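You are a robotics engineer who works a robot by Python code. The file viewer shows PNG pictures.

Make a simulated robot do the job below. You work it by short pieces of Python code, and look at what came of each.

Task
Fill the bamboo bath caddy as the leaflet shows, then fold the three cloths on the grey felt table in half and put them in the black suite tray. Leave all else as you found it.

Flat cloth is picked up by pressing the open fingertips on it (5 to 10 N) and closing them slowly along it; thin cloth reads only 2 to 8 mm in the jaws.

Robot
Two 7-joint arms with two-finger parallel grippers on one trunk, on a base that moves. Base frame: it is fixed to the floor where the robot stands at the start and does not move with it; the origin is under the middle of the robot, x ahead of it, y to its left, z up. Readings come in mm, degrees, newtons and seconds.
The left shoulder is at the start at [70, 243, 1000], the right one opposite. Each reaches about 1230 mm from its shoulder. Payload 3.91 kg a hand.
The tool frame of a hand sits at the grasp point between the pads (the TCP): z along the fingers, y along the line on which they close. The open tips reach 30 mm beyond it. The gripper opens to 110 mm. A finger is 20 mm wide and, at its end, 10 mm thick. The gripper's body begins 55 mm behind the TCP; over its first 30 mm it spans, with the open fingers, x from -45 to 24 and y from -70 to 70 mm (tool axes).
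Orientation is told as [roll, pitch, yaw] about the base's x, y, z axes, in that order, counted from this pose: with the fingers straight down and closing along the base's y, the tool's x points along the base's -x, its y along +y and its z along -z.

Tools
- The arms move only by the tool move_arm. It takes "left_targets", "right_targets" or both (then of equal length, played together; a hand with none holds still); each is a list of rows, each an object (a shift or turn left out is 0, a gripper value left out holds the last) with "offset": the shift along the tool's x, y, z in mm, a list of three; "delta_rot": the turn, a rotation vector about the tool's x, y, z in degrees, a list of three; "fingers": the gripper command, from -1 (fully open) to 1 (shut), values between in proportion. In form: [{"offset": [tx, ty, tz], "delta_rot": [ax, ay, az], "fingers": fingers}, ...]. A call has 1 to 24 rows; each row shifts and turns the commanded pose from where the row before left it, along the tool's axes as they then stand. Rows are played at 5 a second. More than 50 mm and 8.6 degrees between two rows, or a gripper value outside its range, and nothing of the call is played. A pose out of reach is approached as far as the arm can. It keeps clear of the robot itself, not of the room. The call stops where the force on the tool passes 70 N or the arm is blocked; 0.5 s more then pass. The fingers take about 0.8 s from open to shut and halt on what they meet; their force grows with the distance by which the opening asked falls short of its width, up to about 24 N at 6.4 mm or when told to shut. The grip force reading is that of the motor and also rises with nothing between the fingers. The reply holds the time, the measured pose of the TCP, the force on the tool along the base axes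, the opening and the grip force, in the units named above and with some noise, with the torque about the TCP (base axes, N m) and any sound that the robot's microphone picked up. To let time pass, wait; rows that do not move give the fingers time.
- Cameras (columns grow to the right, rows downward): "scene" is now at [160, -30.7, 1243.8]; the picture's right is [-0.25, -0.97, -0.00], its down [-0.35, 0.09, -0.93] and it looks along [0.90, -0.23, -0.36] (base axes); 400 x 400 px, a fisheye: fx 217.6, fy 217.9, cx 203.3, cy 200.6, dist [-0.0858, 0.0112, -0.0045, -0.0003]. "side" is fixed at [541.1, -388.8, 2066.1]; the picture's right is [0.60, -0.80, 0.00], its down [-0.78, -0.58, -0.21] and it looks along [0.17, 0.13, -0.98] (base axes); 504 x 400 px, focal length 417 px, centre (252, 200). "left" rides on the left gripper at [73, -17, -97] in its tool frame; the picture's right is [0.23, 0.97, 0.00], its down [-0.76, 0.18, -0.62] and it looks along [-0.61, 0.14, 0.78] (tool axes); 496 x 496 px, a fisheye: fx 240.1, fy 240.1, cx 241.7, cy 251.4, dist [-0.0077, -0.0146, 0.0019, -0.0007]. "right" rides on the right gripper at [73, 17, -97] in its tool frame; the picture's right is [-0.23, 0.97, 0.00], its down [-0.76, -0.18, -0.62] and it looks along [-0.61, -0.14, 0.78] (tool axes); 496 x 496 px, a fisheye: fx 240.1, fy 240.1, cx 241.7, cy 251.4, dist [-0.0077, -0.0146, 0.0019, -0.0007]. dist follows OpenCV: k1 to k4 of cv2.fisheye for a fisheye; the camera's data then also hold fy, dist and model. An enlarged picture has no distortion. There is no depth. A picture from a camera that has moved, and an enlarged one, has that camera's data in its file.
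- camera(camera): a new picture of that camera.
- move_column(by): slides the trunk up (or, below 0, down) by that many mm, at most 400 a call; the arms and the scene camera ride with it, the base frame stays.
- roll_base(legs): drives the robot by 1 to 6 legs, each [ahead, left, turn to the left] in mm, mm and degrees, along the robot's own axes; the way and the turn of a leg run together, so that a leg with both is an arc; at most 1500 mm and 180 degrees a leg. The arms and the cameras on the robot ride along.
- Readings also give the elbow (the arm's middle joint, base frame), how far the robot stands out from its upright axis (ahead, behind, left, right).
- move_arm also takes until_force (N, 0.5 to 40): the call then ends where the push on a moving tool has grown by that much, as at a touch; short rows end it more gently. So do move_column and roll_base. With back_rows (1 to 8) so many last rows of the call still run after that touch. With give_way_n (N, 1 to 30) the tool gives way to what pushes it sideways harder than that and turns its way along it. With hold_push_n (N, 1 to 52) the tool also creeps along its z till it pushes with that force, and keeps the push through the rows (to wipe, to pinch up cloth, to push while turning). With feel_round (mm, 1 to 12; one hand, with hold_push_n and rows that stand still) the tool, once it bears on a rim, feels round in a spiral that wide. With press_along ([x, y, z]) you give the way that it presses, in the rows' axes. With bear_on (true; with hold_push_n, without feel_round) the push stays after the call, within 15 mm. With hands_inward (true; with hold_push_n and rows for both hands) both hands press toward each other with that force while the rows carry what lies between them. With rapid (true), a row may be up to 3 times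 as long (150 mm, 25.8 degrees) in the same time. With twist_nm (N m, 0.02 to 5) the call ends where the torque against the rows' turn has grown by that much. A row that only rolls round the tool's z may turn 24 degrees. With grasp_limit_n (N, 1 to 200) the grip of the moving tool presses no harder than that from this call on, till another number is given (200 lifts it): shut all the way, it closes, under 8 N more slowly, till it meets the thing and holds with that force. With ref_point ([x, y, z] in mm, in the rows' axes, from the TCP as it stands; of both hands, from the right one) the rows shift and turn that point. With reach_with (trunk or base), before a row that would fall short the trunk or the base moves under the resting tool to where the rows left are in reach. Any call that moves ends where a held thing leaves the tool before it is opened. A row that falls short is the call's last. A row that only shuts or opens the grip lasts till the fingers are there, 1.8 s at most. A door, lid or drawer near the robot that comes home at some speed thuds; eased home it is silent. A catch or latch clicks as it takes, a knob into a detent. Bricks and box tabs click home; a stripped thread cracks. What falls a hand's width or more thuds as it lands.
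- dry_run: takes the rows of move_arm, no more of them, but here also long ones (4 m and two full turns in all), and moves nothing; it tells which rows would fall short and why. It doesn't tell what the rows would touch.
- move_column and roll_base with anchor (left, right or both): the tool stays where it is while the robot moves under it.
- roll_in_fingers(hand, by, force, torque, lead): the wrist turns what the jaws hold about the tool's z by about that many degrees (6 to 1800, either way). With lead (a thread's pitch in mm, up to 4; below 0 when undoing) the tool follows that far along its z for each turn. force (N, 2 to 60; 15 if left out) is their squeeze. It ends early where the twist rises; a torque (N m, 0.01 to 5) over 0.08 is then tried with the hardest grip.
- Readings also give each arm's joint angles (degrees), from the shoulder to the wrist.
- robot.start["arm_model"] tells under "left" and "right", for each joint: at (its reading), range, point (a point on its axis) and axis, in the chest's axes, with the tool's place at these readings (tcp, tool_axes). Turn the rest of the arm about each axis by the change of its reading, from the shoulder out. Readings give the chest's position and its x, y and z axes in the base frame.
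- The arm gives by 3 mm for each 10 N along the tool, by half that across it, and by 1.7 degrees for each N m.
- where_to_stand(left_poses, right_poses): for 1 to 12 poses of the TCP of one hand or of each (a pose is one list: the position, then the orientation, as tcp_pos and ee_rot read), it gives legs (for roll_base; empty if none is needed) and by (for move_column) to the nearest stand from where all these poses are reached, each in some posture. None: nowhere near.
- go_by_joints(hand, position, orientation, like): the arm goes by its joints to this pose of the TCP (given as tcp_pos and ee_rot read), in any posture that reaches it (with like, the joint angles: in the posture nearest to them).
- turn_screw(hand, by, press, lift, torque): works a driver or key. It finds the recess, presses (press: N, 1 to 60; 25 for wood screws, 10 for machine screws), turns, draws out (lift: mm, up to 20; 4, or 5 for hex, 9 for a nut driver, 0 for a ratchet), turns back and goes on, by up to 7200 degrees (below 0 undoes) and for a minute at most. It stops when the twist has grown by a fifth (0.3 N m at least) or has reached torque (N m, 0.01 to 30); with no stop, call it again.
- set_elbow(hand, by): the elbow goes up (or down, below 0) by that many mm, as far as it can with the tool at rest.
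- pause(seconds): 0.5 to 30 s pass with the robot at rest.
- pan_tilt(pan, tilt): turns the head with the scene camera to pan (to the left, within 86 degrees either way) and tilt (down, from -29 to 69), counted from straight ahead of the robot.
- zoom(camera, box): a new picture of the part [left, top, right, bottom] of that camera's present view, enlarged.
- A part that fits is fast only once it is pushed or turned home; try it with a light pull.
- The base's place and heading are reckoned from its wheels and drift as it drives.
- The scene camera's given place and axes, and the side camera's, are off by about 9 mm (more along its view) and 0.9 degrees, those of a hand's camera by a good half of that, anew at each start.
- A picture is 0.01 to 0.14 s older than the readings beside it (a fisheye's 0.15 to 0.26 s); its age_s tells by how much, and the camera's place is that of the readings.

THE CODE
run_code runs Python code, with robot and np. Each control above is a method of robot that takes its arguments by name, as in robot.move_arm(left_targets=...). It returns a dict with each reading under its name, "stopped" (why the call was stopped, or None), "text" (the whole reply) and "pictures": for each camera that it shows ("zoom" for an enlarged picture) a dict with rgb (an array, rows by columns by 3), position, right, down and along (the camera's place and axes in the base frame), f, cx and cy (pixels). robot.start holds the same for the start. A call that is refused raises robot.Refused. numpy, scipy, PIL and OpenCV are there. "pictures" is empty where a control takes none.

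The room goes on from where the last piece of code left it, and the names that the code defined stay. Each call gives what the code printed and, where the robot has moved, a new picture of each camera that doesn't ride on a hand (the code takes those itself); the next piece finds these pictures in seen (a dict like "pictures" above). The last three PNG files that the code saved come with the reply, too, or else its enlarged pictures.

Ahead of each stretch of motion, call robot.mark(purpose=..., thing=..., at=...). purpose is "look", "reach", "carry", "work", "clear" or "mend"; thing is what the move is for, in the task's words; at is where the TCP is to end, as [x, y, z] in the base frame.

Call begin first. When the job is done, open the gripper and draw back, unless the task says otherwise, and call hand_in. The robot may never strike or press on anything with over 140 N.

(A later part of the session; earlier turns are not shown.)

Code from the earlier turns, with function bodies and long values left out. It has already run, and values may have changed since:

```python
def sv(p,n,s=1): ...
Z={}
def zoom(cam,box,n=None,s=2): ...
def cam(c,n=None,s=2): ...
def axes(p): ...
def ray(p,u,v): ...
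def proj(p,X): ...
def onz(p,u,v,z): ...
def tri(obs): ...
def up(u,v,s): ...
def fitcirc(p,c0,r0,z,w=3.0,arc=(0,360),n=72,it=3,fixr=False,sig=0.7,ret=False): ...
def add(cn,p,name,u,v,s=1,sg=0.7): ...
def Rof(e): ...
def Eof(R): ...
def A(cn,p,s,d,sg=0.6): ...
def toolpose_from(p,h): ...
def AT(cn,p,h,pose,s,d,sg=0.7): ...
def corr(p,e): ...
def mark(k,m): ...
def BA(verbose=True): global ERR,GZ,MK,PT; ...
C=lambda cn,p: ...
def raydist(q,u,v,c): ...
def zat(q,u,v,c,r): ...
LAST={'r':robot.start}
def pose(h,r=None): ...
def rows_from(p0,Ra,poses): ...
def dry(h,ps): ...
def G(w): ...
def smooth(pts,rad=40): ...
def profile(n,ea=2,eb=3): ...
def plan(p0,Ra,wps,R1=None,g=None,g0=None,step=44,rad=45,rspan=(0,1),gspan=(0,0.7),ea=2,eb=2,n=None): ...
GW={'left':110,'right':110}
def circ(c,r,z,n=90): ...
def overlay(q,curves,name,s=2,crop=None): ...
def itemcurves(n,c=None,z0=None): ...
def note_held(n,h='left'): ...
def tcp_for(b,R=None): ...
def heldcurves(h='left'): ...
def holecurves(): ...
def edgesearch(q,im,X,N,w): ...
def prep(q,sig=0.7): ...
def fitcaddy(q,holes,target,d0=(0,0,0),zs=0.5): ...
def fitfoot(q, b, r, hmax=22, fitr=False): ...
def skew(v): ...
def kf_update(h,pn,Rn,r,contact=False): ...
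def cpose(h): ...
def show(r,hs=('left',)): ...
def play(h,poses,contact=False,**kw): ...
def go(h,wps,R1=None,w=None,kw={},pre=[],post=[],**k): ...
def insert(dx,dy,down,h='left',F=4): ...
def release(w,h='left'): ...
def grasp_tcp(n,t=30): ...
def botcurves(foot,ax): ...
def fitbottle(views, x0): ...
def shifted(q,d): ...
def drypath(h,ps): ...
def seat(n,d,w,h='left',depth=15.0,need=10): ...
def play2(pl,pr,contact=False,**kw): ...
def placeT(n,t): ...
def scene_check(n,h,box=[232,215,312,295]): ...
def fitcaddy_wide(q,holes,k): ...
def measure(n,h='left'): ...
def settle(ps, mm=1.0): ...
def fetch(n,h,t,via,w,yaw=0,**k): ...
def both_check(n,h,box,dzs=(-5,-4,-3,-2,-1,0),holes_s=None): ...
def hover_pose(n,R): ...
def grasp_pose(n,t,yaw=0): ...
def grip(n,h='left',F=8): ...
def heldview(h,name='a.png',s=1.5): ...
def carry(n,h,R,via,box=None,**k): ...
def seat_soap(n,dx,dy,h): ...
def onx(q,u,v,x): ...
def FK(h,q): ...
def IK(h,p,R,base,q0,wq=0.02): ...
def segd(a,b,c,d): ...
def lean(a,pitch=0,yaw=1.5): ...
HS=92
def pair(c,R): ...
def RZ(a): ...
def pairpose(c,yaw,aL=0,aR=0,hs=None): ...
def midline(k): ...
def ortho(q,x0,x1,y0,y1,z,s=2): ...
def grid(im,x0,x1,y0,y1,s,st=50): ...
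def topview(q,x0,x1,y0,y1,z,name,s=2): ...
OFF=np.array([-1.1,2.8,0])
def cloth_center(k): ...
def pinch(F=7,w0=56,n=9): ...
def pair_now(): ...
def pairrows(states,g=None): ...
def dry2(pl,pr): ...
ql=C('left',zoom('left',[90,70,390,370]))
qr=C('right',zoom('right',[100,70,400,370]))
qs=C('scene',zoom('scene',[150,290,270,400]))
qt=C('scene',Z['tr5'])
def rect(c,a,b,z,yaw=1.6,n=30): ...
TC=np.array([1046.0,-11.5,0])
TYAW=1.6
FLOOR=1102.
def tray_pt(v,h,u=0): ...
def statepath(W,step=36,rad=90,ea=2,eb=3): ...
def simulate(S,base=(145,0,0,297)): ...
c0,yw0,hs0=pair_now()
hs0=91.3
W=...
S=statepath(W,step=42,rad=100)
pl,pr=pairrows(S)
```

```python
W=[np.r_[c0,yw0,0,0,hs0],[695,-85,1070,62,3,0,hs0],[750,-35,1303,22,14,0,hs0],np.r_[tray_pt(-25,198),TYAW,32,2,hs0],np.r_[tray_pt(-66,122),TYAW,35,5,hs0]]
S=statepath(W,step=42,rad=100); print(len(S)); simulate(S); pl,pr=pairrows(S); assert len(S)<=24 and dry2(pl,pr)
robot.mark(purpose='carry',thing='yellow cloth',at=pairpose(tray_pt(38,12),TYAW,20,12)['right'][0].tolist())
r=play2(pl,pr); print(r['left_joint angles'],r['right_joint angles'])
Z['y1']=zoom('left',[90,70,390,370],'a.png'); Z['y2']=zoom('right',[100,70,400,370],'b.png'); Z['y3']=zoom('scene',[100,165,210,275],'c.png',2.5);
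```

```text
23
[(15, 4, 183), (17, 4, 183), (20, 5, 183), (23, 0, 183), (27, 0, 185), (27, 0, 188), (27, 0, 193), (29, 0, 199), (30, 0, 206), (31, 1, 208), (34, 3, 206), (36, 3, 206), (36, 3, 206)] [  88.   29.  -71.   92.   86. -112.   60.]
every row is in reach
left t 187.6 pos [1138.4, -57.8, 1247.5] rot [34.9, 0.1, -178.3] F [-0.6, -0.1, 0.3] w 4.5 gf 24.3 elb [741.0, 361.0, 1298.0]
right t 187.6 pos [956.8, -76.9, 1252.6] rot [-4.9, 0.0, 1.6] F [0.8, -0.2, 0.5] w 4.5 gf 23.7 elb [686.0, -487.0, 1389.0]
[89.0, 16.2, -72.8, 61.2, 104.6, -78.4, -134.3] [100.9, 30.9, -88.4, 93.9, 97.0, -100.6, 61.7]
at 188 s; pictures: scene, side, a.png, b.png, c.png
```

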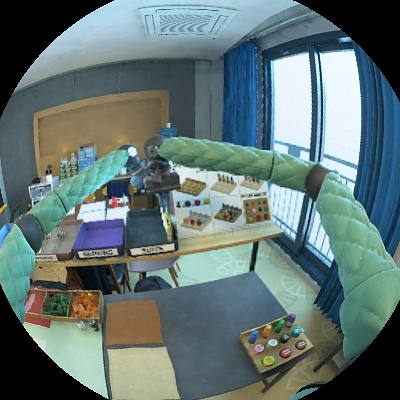

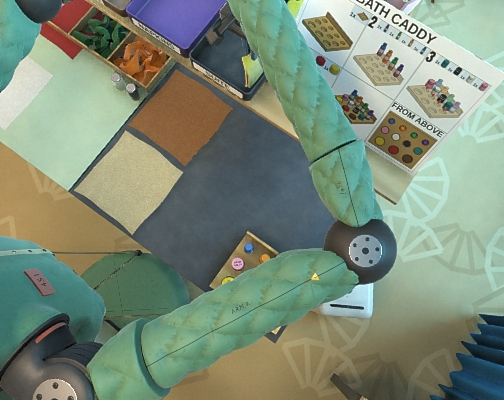

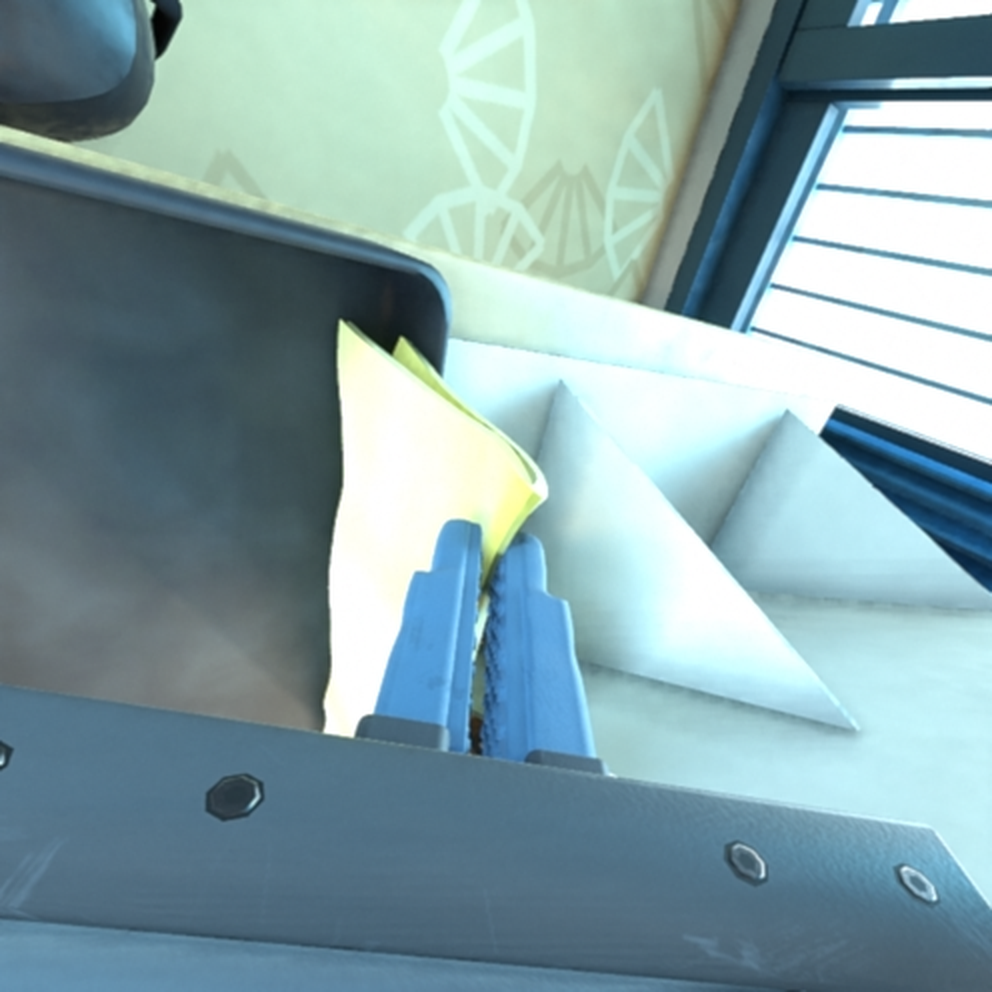

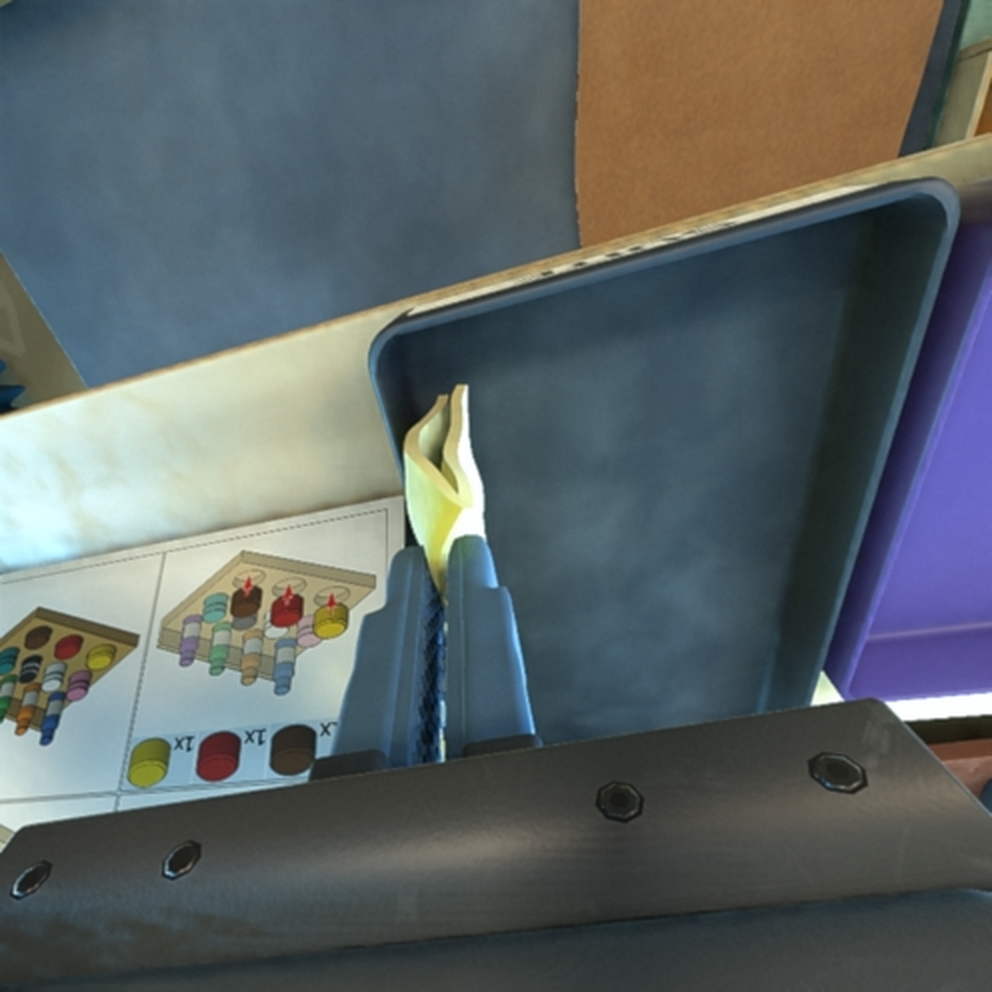

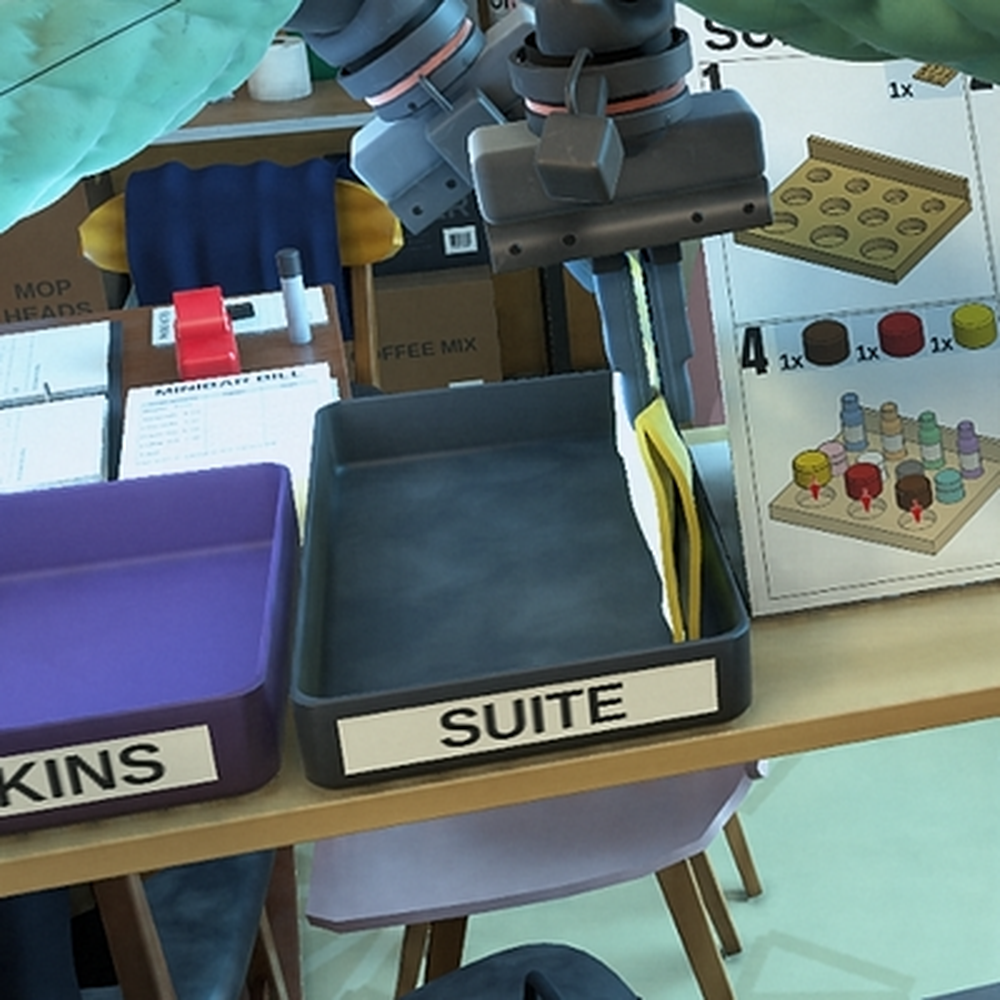

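```python
def to_tray(X): d=RZ(TYAW).T@(np.array(X)-TC); return np.array([d[0],d[1],X[2]-FLOOR])
q1=C('left',Z['y1']); q2=C('right',Z['y2']); q3=C('scene',Z['y3'])
zs_=zoom('side',[215,25,299,92]); qd=shifted(C('side',zs_),-OFF)
for z in (1105,1112,1120): print(z,'near',to_tray(onz(q2,*up(462,386,2),z)),to_tray(onz(q2,*up(444,395,2),z)),'far',to_tray(onz(q1,*up(342,320,2),z)),to_tray(onz(q1,*up(402,337,2),z)))
print('rim',[to_tray(onz(q2,*up(u,v,2),1144)) for u,v in [(650,257),(378,400),(900,385),(820,680)]],[to_tray(onz(q1,*up(u,v,2),1144)) for u,v in [(200,205),(443,350)]])
print(to_tray(pair_now()[0]))
sv(zs_,'a.png',2)
```

```text
1105 near [-114.6  -63.5    3. ] [-112.8  -72.2    3. ] far [122.6 -66.1   3. ] [120.1 -90.9   3. ]
1112 near [-116.   -62.7   10. ] [-114.2  -71.1   10. ] far [123.8 -63.5  10. ] [121.3 -87.4  10. ]
1120 near [-117.6  -61.7   18. ] [-115.9  -69.9   18. ] far [125.1 -60.4  18. ] [122.7 -83.4  18. ]
rim [array([-145.9,    7. ,   42. ]), array([-124.5,  -91.5,   42. ]), array([-90.4,  90.2,  42. ]), array([54. , 93.7, 42. ])] [array([148.3, -15.8,  42. ]), array([124.9, -87.3,  42. ])]
[  0.2 -65.8 121.2]
at 188 s; pictures: a.png
```

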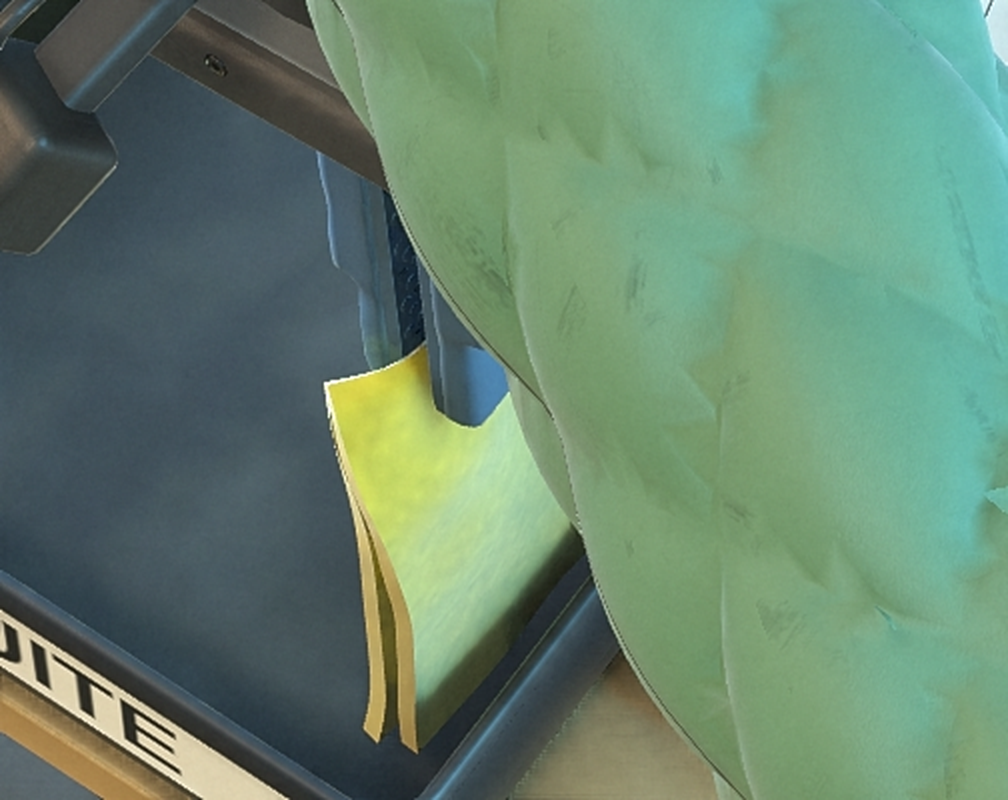

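```python
def laypath(h0=0,v0=-66,vend=41,n=13,L=111,hend=13,hs=None):
    K=np.array([(0,121),(1,114),(9,106),(22,97),(38,86),(53,74),(67,61),(80,48),(91,35),(100,24),(105,16),(107,13)],float)
    K[:,0]=v0+K[:,0]*(vend-v0)/107; K[:,1]=h0+hend+(K[:,1]-13)*(L-hend)/98
    s=np.r_[0,np.cumsum(np.linalg.norm(np.diff(K,axis=0),axis=1))]; S=[]
    for u in profile(n,2,3):
        v=np.interp(u*s[-1],s,K[:,0]); h=np.interp(u*s[-1],s,K[:,1])
        S.append(np.r_[tray_pt(v,h,-1.5*u),TYAW,35+(18-35)*u,5+(12-5)*u,hs or hs0])
    return S
S=laypath(); pl,pr=pairrows(S); assert dry2(pl,pr)
r=play2(pl,pr)
Z['y1']=zoom('left',[90,70,390,370],'a.png'); Z['y2']=zoom('right',[100,70,400,370],'b.png'); Z['y3']=zoom('scene',[105,175,205,275],'c.png',2.5);
```

```text
every row is in reach
left t 191.6 pos [1134.6, 41.3, 1143.8] rot [18.3, 0.1, -178.5] F [-0.6, 0.1, 0.6] w 4.5 gf 23.5 elb [727.0, 411.0, 1284.0]
right t 191.6 pos [952.1, 33.0, 1144.2] rot [-12.2, 0.1, 1.6] F [0.6, -0.1, 0.9] w 4.5 gf 23.8 elb [732.0, -385.0, 1354.0]
at 192 s; pictures: scene, side, a.png, b.png, c.png
```

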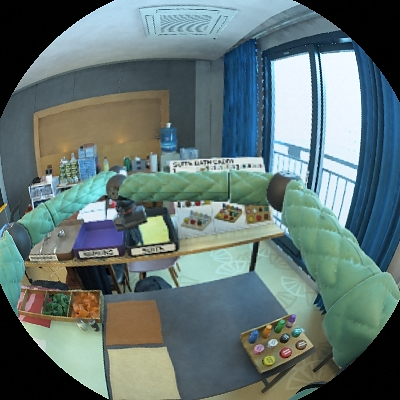

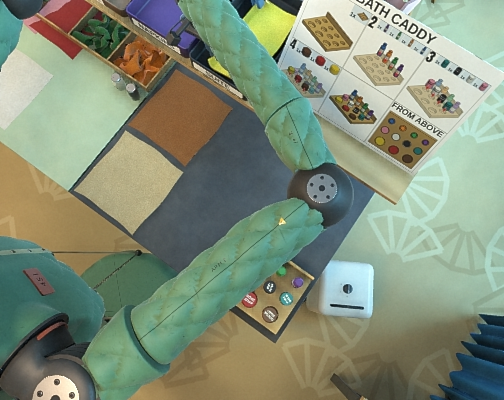

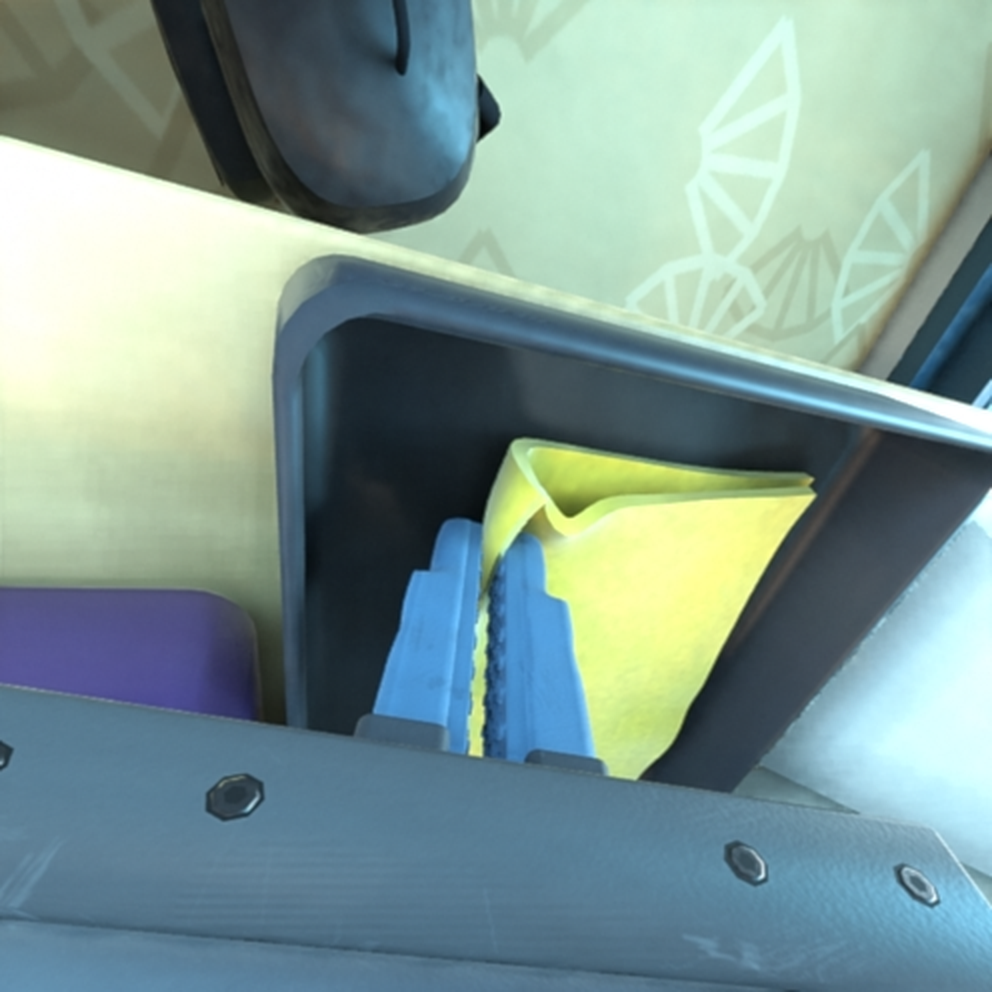

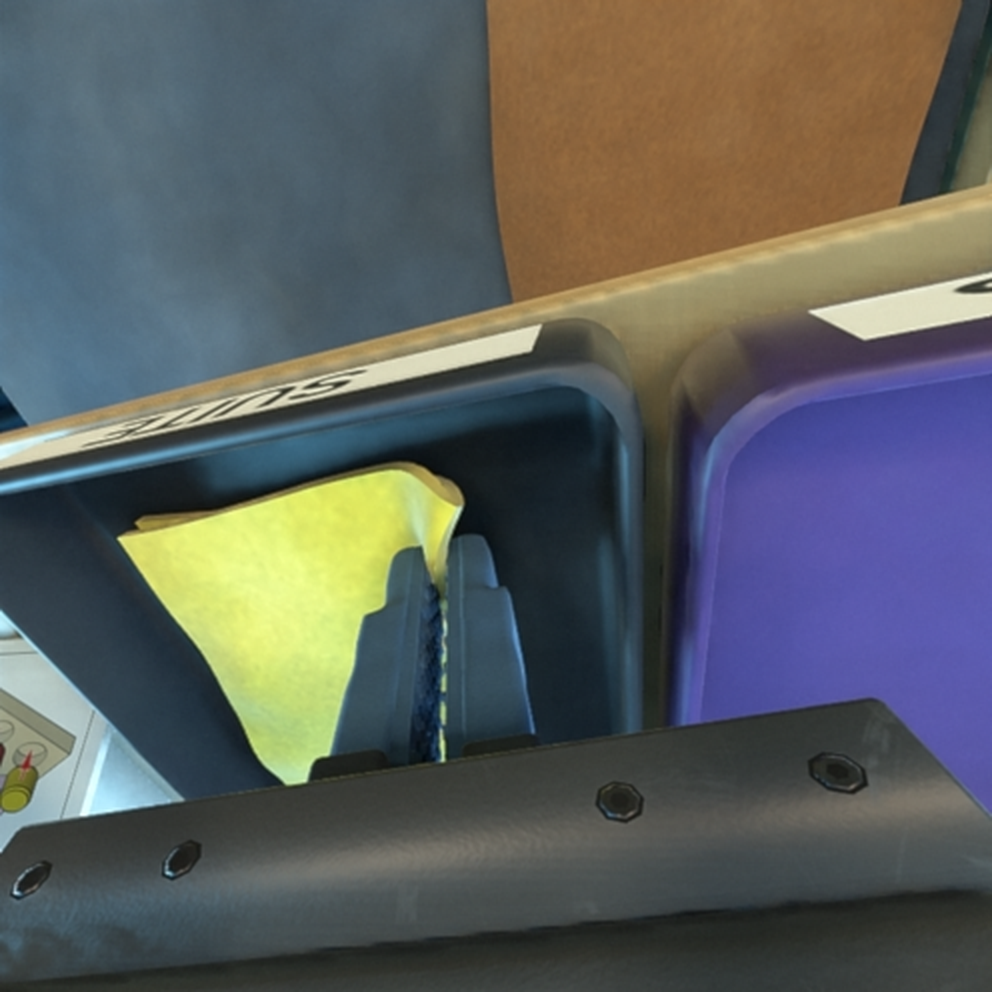

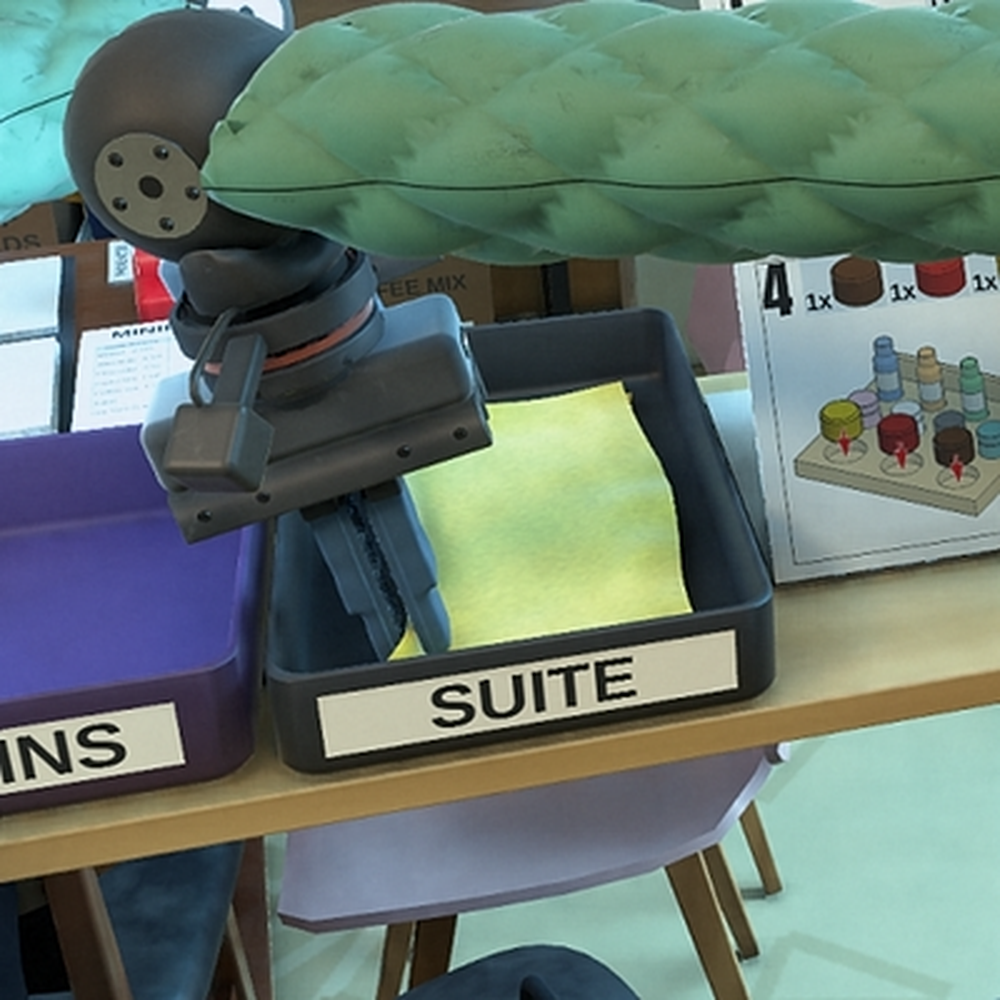

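```python
def letgo(w=24):
    a,b=cpose('left'),cpose('right')
    pl=[(*a,G(w))]+[(a[0]-d*a[1][:,2],a[1],G(w)) for d in (6,18,34,48,55)]; pr=[(*b,G(w))]+[(b[0]-d*b[1][:,2],b[1],G(w)) for d in (6,18,34,48,55)]
    GW.update(left=w,right=w); return play2(pl,pr)
robot.mark(purpose='clear',thing='yellow cloth',at=(cpose('right')[0]-55*cpose('right')[1][:,2]).tolist())
r=letgo()
Z['y1']=zoom('left',[90,70,390,370],'a.png'); Z['y2']=zoom('right',[100,70,400,370],'b.png'); Z['y3']=zoom('scene',[105,175,205,275],'c.png',2.5);
```

```text
left t 193.7 pos [1134.2, 58.3, 1195.3] rot [18.4, 0.0, -178.5] F [-0.5, 0.1, 0.1] w 24.3 gf 0.1 elb [724.0, 419.0, 1309.0]
right t 193.7 pos [952.2, 44.4, 1197.8] rot [-12.2, 0.2, 1.6] F [-0.2, -0.3, 0.8] w 24.6 gf 0.1 elb [731.0, -374.0, 1382.0]
at 194 s; pictures: scene, side, a.png, b.png, c.png
```

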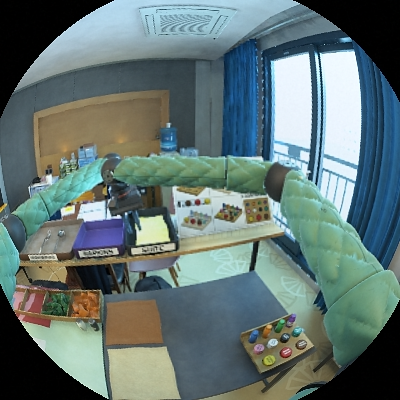

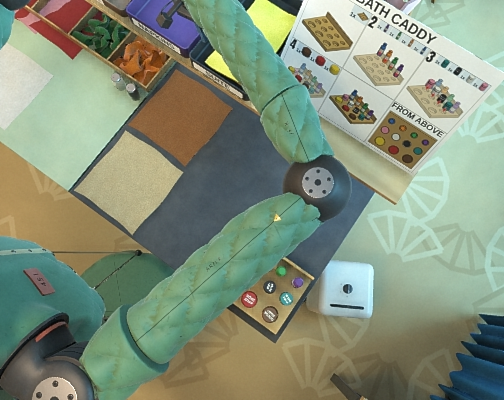

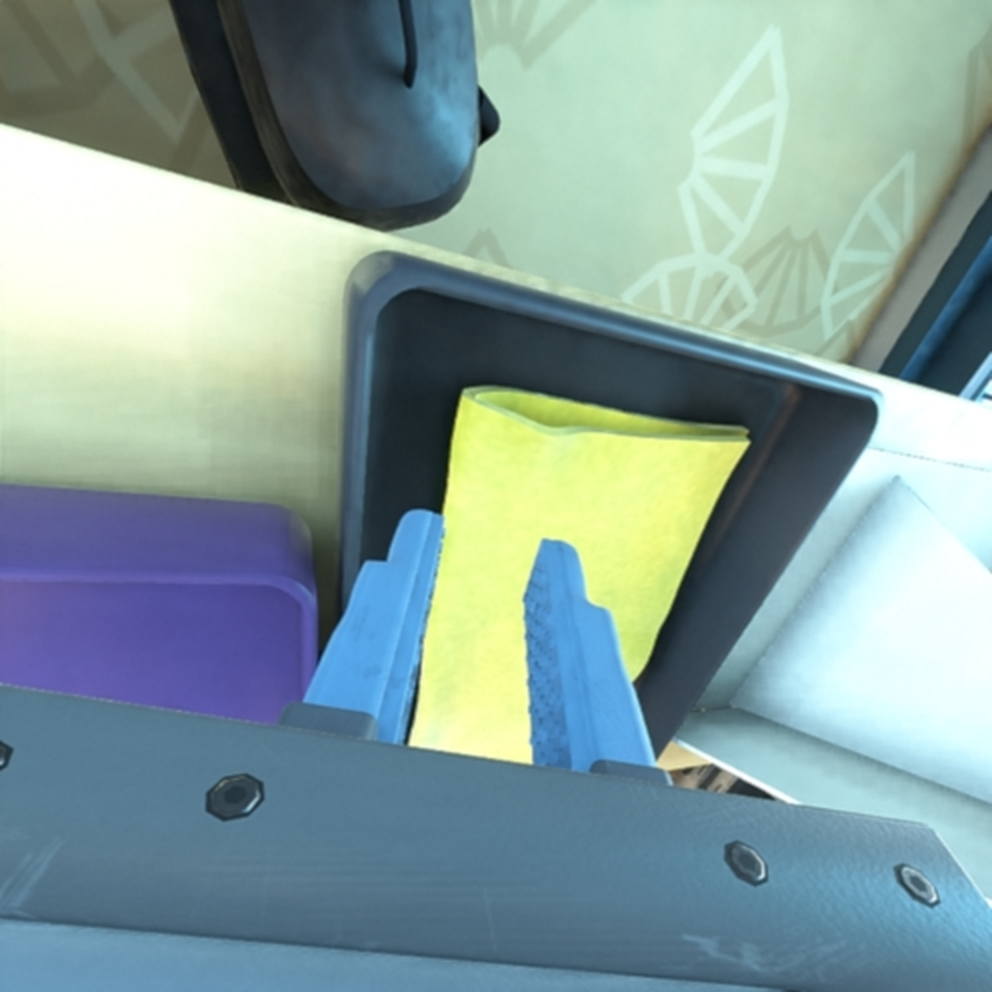

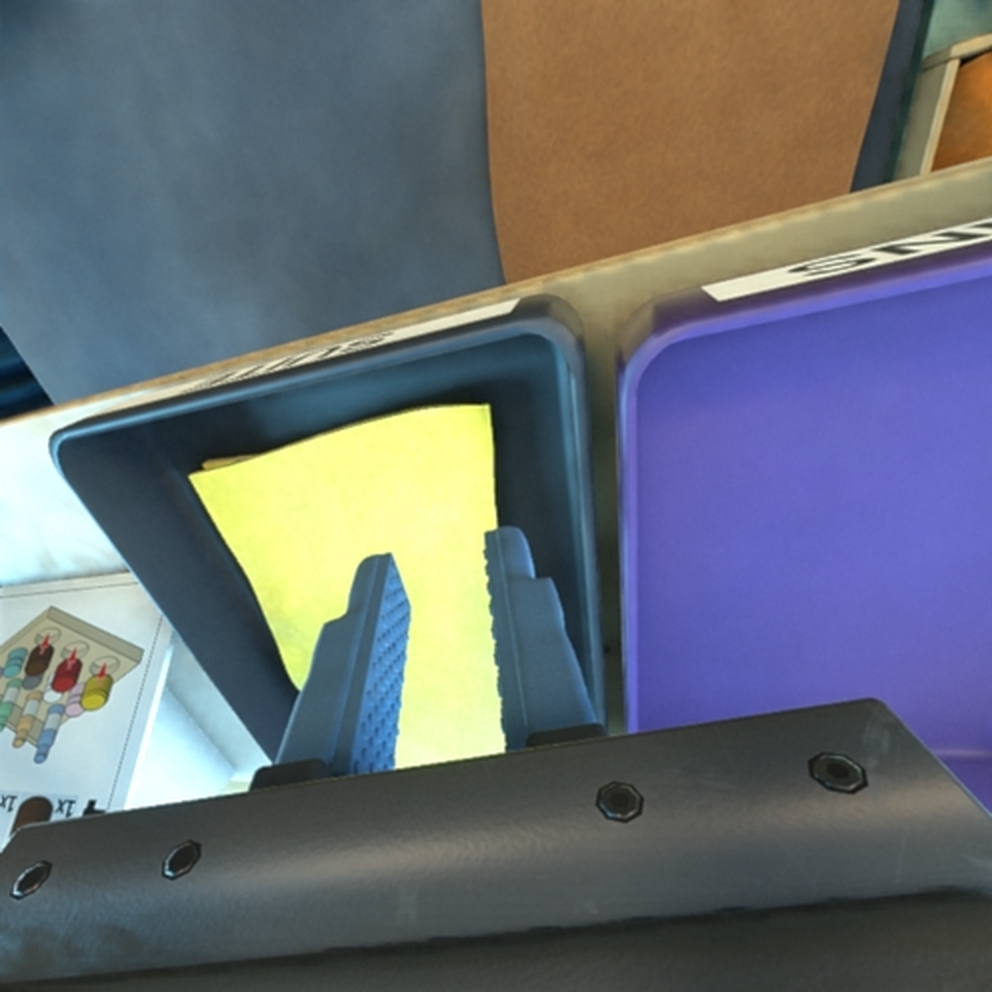

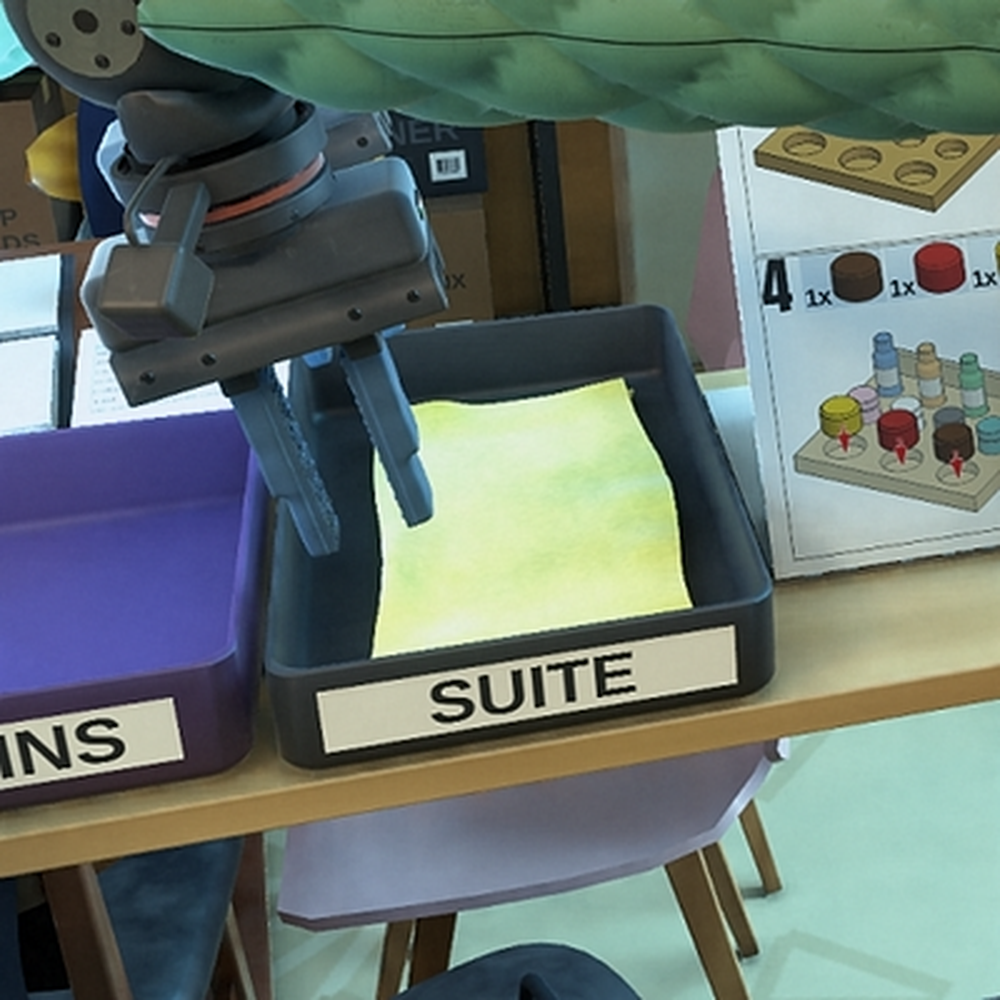

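```python
def state_now():
    c,yw,hs=pair_now(); o=[]
    for h in ('left','right'):
        z=RZ(yw).T@cpose(h)[1][:,2]; o.append(np.degrees(np.arctan2(-z[1],-z[2])))
    return np.r_[c,yw,o[0],o[1],hs]
def run2(S,g=None,**kw):
    pl,pr=pairrows(S,g)
    if len(S)<=24: assert dry2(pl,pr)
    r=play2(pl,pr,**kw); print(r['left_joint angles'],r['right_joint angles']); assert not r['stopped']; return r
s0=state_now(); print(s0); c,yw=cloth_center('bei'); print(c,yw)
W=[s0,[1020,42,1195,2,15,6,HS],[730,60,1195,25,3,0,HS],[c[0]+30,c[1]-8,930,78,0,0,HS],np.r_[c[:2],860,yw,0,0,HS],np.r_[c,yw,0,0,HS]]
S=statepath(W,step=47,rad=80); print(len(S)); simulate(S)
for s in S:
    P=pairpose(s[:3],*s[3:]); p,R=P['left']; camp=p+R@[93,-17,-90]
    print(s.round(0).astype(int).tolist(),'Ltip',(p+30*R[:,2]).round(0),'Lcam',camp.round(0))
pl,pr=pairrows(S); dry2(pl[:24],pr[:24])
```

```text
[1043.2   43.6 1167.8    3.4   18.1   12.    91.3]
[582.4 124.5 788. ] 90.51937697727456
24
[(28, 15, 141), (26, 18, 158), (24, 19, 172), (23, 20, 182), (22, 20, 185), (23, 13, 184), (18, 10, 184), (13, 9, 184), (8, 10, 184), (5, 12, 184), (6, 15, 184), (8, 18, 184), (9, 18, 184)] [  74.   24. -113.  126.   61.  -75.   17.]
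[1037, 43, 1175, 3, 17, 10, 92] Ltip [1128.   48. 1175.] Lcam [1218.  104. 1285.]
[1017, 43, 1186, 2, 15, 6, 92] Ltip [1109.   46. 1186.] Lcam [1200.   97. 1298.]
[983, 45, 1193, 3, 13, 4, 92] Ltip [1075.   49. 1193.] Lcam [1166.   96. 1306.]
[948, 47, 1195, 4, 11, 3, 92] Ltip [1039.   53. 1195.] Lcam [1129.   99. 1310.]
[913, 49, 1195, 7, 9, 2, 92] Ltip [1004.   59. 1195.] Lcam [1092.  105. 1311.]
[878, 51, 1195, 10, 7, 1, 92] Ltip [ 968.   66. 1195.] Lcam [1055.  113. 1312.]
[842, 53, 1195, 13, 6, 1, 92] Ltip [ 932.   74. 1195.] Lcam [1016.  123. 1313.]
[807, 55, 1195, 17, 5, 0, 92] Ltip [ 895.   82. 1195.] Lcam [ 977.  135. 1313.]
[773, 58, 1190, 21, 4, 0, 92] Ltip [ 859.   91. 1190.] Lcam [ 937.  148. 1309.]
[741, 63, 1176, 25, 3, 0, 92] Ltip [ 824.  102. 1176.] Lcam [ 899.  162. 1295.]
[716, 69, 1153, 30, 2, 0, 92] Ltip [ 796.  114. 1153.] Lcam [ 866.  180. 1272.]
[698, 75, 1123, 36, 2, 0, 92] Ltip [ 773.  129. 1123.] Lcam [ 837.  200. 1243.]
[684, 82, 1092, 42, 1, 0, 92] Ltip [ 753.  144. 1092.] Lcam [ 808.  221. 1212.]
[670, 89, 1060, 49, 1, 0, 92] Ltip [ 730.  158. 1060.] Lcam [ 777.  241. 1180.]
[656, 95, 1029, 57, 1, 0, 92] Ltip [ 707.  172. 1029.] Lcam [ 743.  260. 1149.]
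[642, 102, 997, 64, 0, 0, 92] Ltip [683. 185. 997.] Lcam [ 708.  276. 1117.]
[628, 109, 966, 71, 0, 0, 92] Ltip [658. 196. 966.] Lcam [ 672.  289. 1086.]
[614, 115, 934, 78, 0, 0, 92] Ltip [634. 204. 934.] Lcam [ 638.  299. 1054.]
[601, 120, 902, 85, 0, 0, 92] Ltip [609. 211. 902.] Lcam [ 601.  305. 1022.]
[589, 123, 869, 90, 0, 0, 92] Ltip [589. 215. 869.] Lcam [571. 308. 989.]
[584, 124, 835, 91, 0, 0, 92] Ltip [583. 216. 835.] Lcam [565. 309. 955.]
[582, 125, 809, 91, 0, 0, 92] Ltip [582. 217. 809.] Lcam [564. 309. 929.]
[582, 125, 794, 91, 0, 0, 92] Ltip [582. 217. 794.] Lcam [564. 309. 914.]
[582, 125, 788, 91, 0, 0, 92] Ltip [582. 217. 788.] Lcam [564. 309. 908.]
every row is in reach
at 194 s; pictures: scene, side
```

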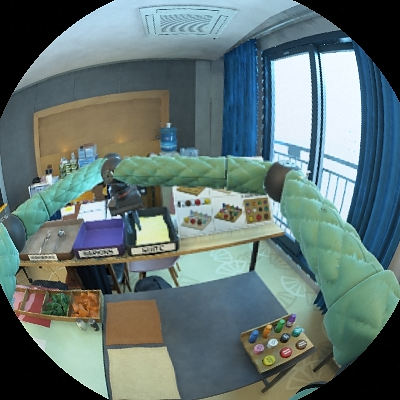

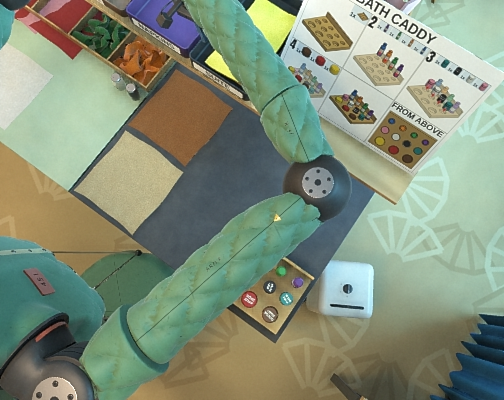

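```python
gl=[G(24+(56-24)*min(1,max(0,(i-3)/10))) for i in range(len(S))]
robot.mark(purpose='reach',thing='beige cloth',at=pairpose(c,yw)['right'][0].tolist())
r=run2(S,gl); GW.update(left=56,right=56)
assert all(np.linalg.norm(pose(h)[0]-pairpose(c,yw)[h][0])<3.5 for h in ('left','right'))
robot.mark(purpose='work',thing='beige cloth',at=(pairpose(c,yw)['right'][0]-[0,0,4]).tolist())
r=pinch(n=7)
Z['y1']=zoom('left',[90,70,390,370],'a.png'); Z['y2']=zoom('right',[100,70,400,370],'b.png'); Z['y3']=zoom('side',[180,0,310,103],'c.png',2);
```

```text
every row is in reach
left t 199.0 pos [581.0, 215.9, 817.4] rot [-0.1, -0.3, -89.6] F [-0.2, 0.1, 0.0] w 56.3 gf 0.1 elb [495.0, 686.0, 1162.0]
right t 199.0 pos [583.5, 33.2, 817.4] rot [0.0, 0.2, 90.4] F [0.1, -0.2, 0.4] w 56.6 gf 0.0 elb [694.0, -437.0, 1142.0]
[66.6, 58.5, -106.5, 136.0, 53.9, -74.9, -5.3] [73.8, 24.8, -111.9, 126.5, 60.1, -77.3, 17.8]
left t 206.7 pos [582.1, 215.6, 813.3] rot [0.1, -0.3, -89.5] F [2.9, -0.5, 6.9] w 7.0 gf 4.8 elb [495.0, 684.9, 1159.0]
right t 206.7 pos [583.2, 33.4, 813.0] rot [0.0, -0.1, 90.5] F [0.7, 1.5, 6.5] w 7.7 gf 3.2 elb [692.0, -438.0, 1138.0]
at 207 s; pictures: scene, side, a.png, b.png, c.png
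```

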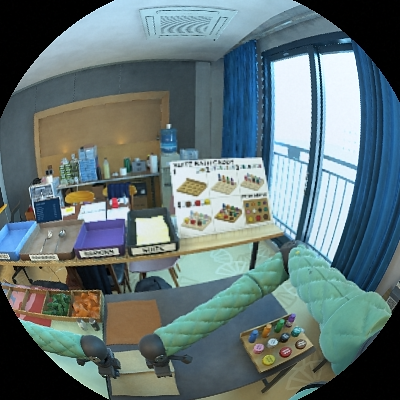

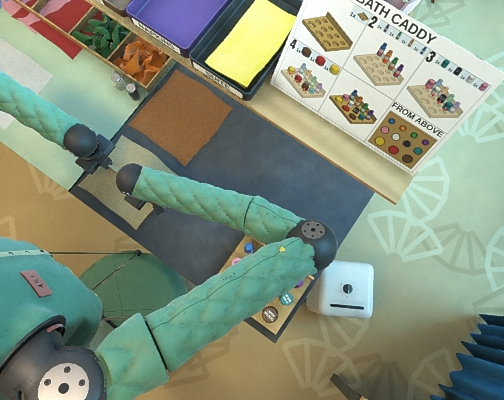

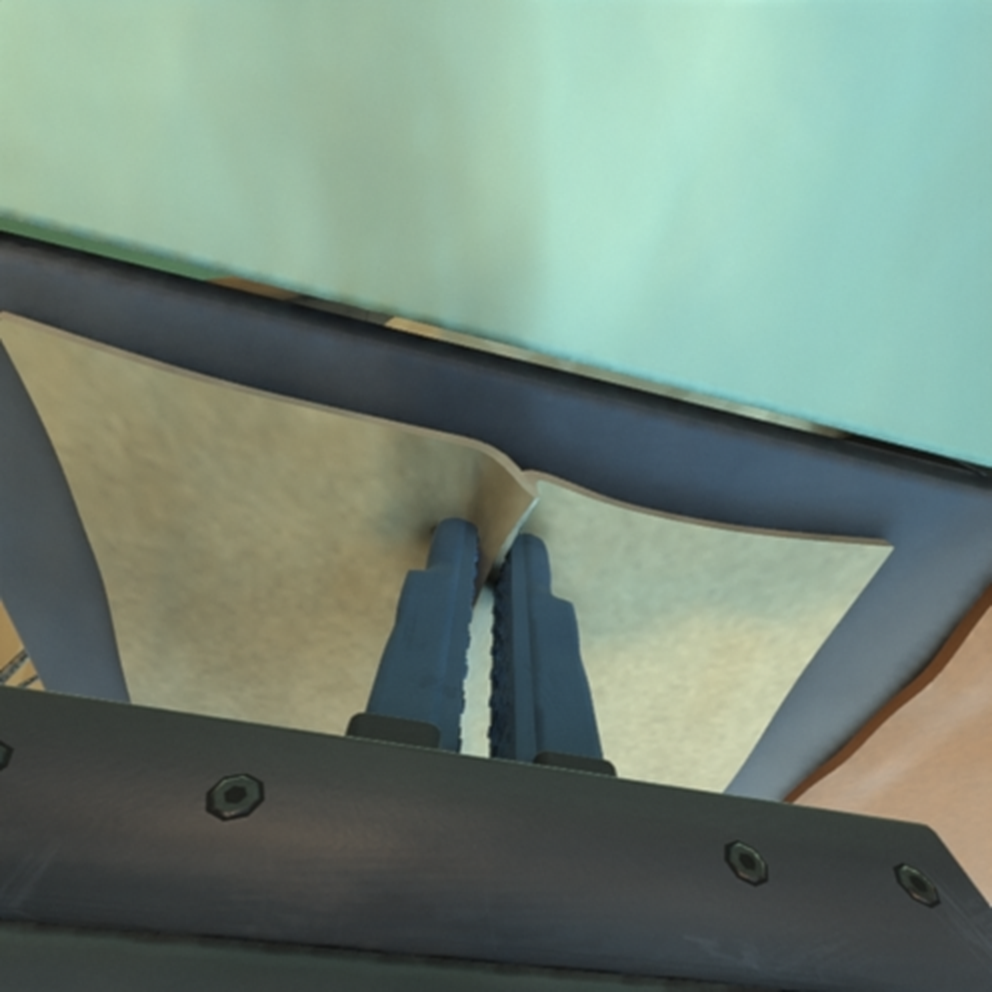

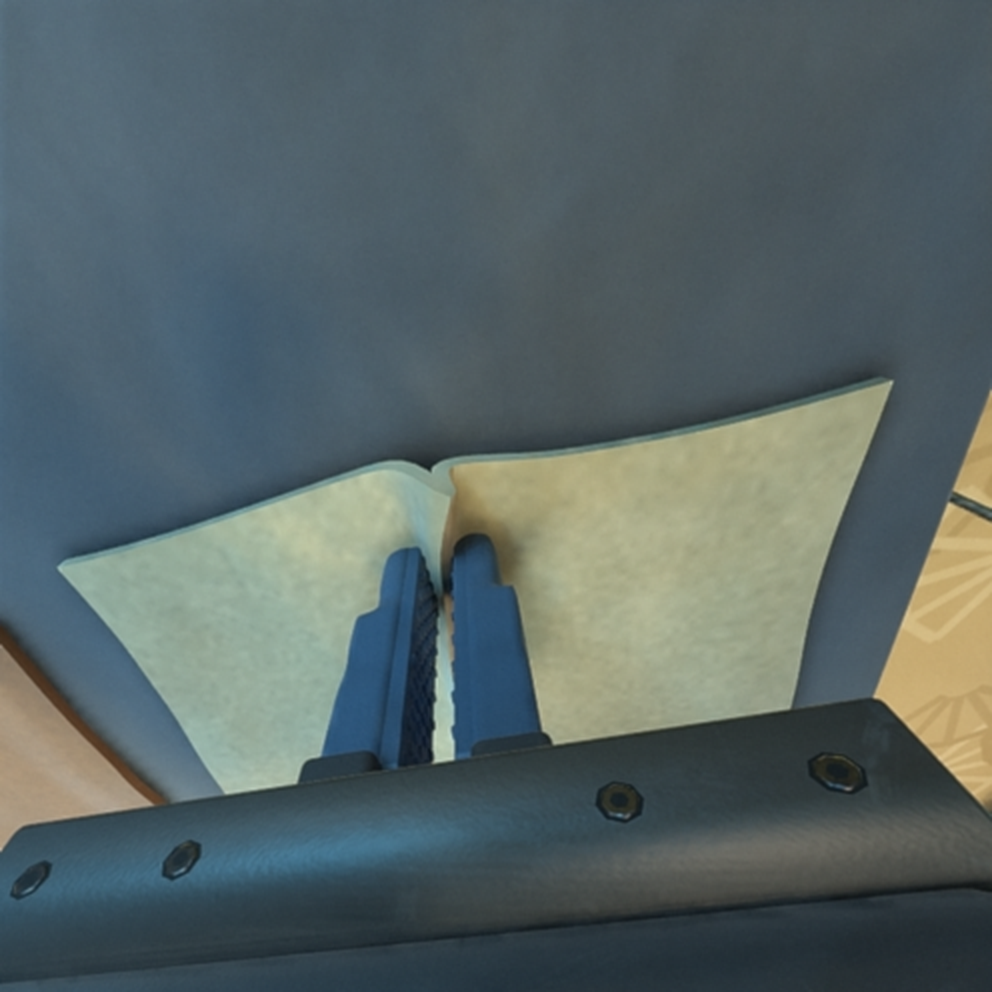

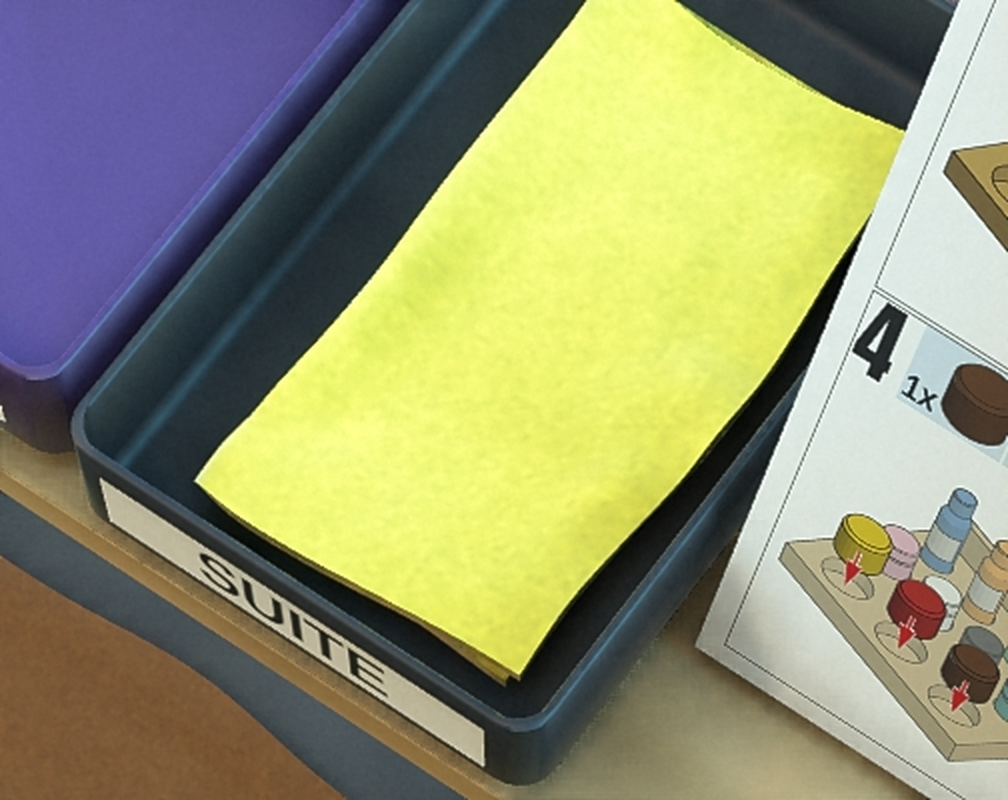

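```python
qd=shifted(C('side',Z['y3']),-OFF)
print('yellow',[to_tray(onz(qd,*up(u,v,2),1110)).round(0) for u,v in [(195,480),(524,672),(507,684),(770,375),(385,262),(880,125)]])
def lift_and_carry(name,h0,v0,lift_dx=25,via=None):
    global hs0
    s0=state_now(); c0,yw0=s0[:3],s0[3]; hs0=s0[6]-0.8
    robot.mark(purpose='work',thing=name,at=pairpose(c0+[lift_dx,0,130],yw0)['right'][0].tolist())
    S=[np.r_[c0+[0,0,1.0],yw0,0,0,s0[6]]]; pl,pr=pairrows(S,1.0)
    pl=[(cpose('left')[0]+[0,0,1],cpose('left')[1],1.0)]*2; pr=[(cpose('right')[0]+[0,0,1],cpose('right')[1],1.0)]*2
    S=[np.r_[c0+[lift_dx*u**2,0,1+129*u],yw0,0,0,s0[6]-0.8*u] for u in profile(8,2,2)]
    a,b=pairrows(S,1.0); assert dry2(pl+a,pr+b); r=play2(pl+a,pr+b); assert not r['stopped']
    return r
r=lift_and_carry('beige cloth',8,-62)
zoom('left',[90,70,390,370],'a.png'); zoom('right',[100,70,400,370],'b.png');
```

```text
yellow [array([-119.,   63.,    8.]), array([-113.,  -64.,    8.]), array([-119.,  -62.,    8.]), array([ 21., -69.,   8.]), array([-18.,  59.,   8.]), array([120., -46.,   8.])]
every row is in reach
left t 209.2 pos [606.3, 215.1, 940.8] rot [-0.1, -0.2, -89.5] F [-0.2, -0.3, -0.3] w 6.4 gf 3.4 elb [498.0, 697.1, 1218.0]
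right t 209.2 pos [608.7, 33.6, 940.2] rot [0.2, 0.1, 90.5] F [0.0, 0.0, 0.1] w 4.5 gf 24.6 elb [706.0, -450.0, 1219.0]
at 210 s; pictures: scene, side, a.png, b.png
```

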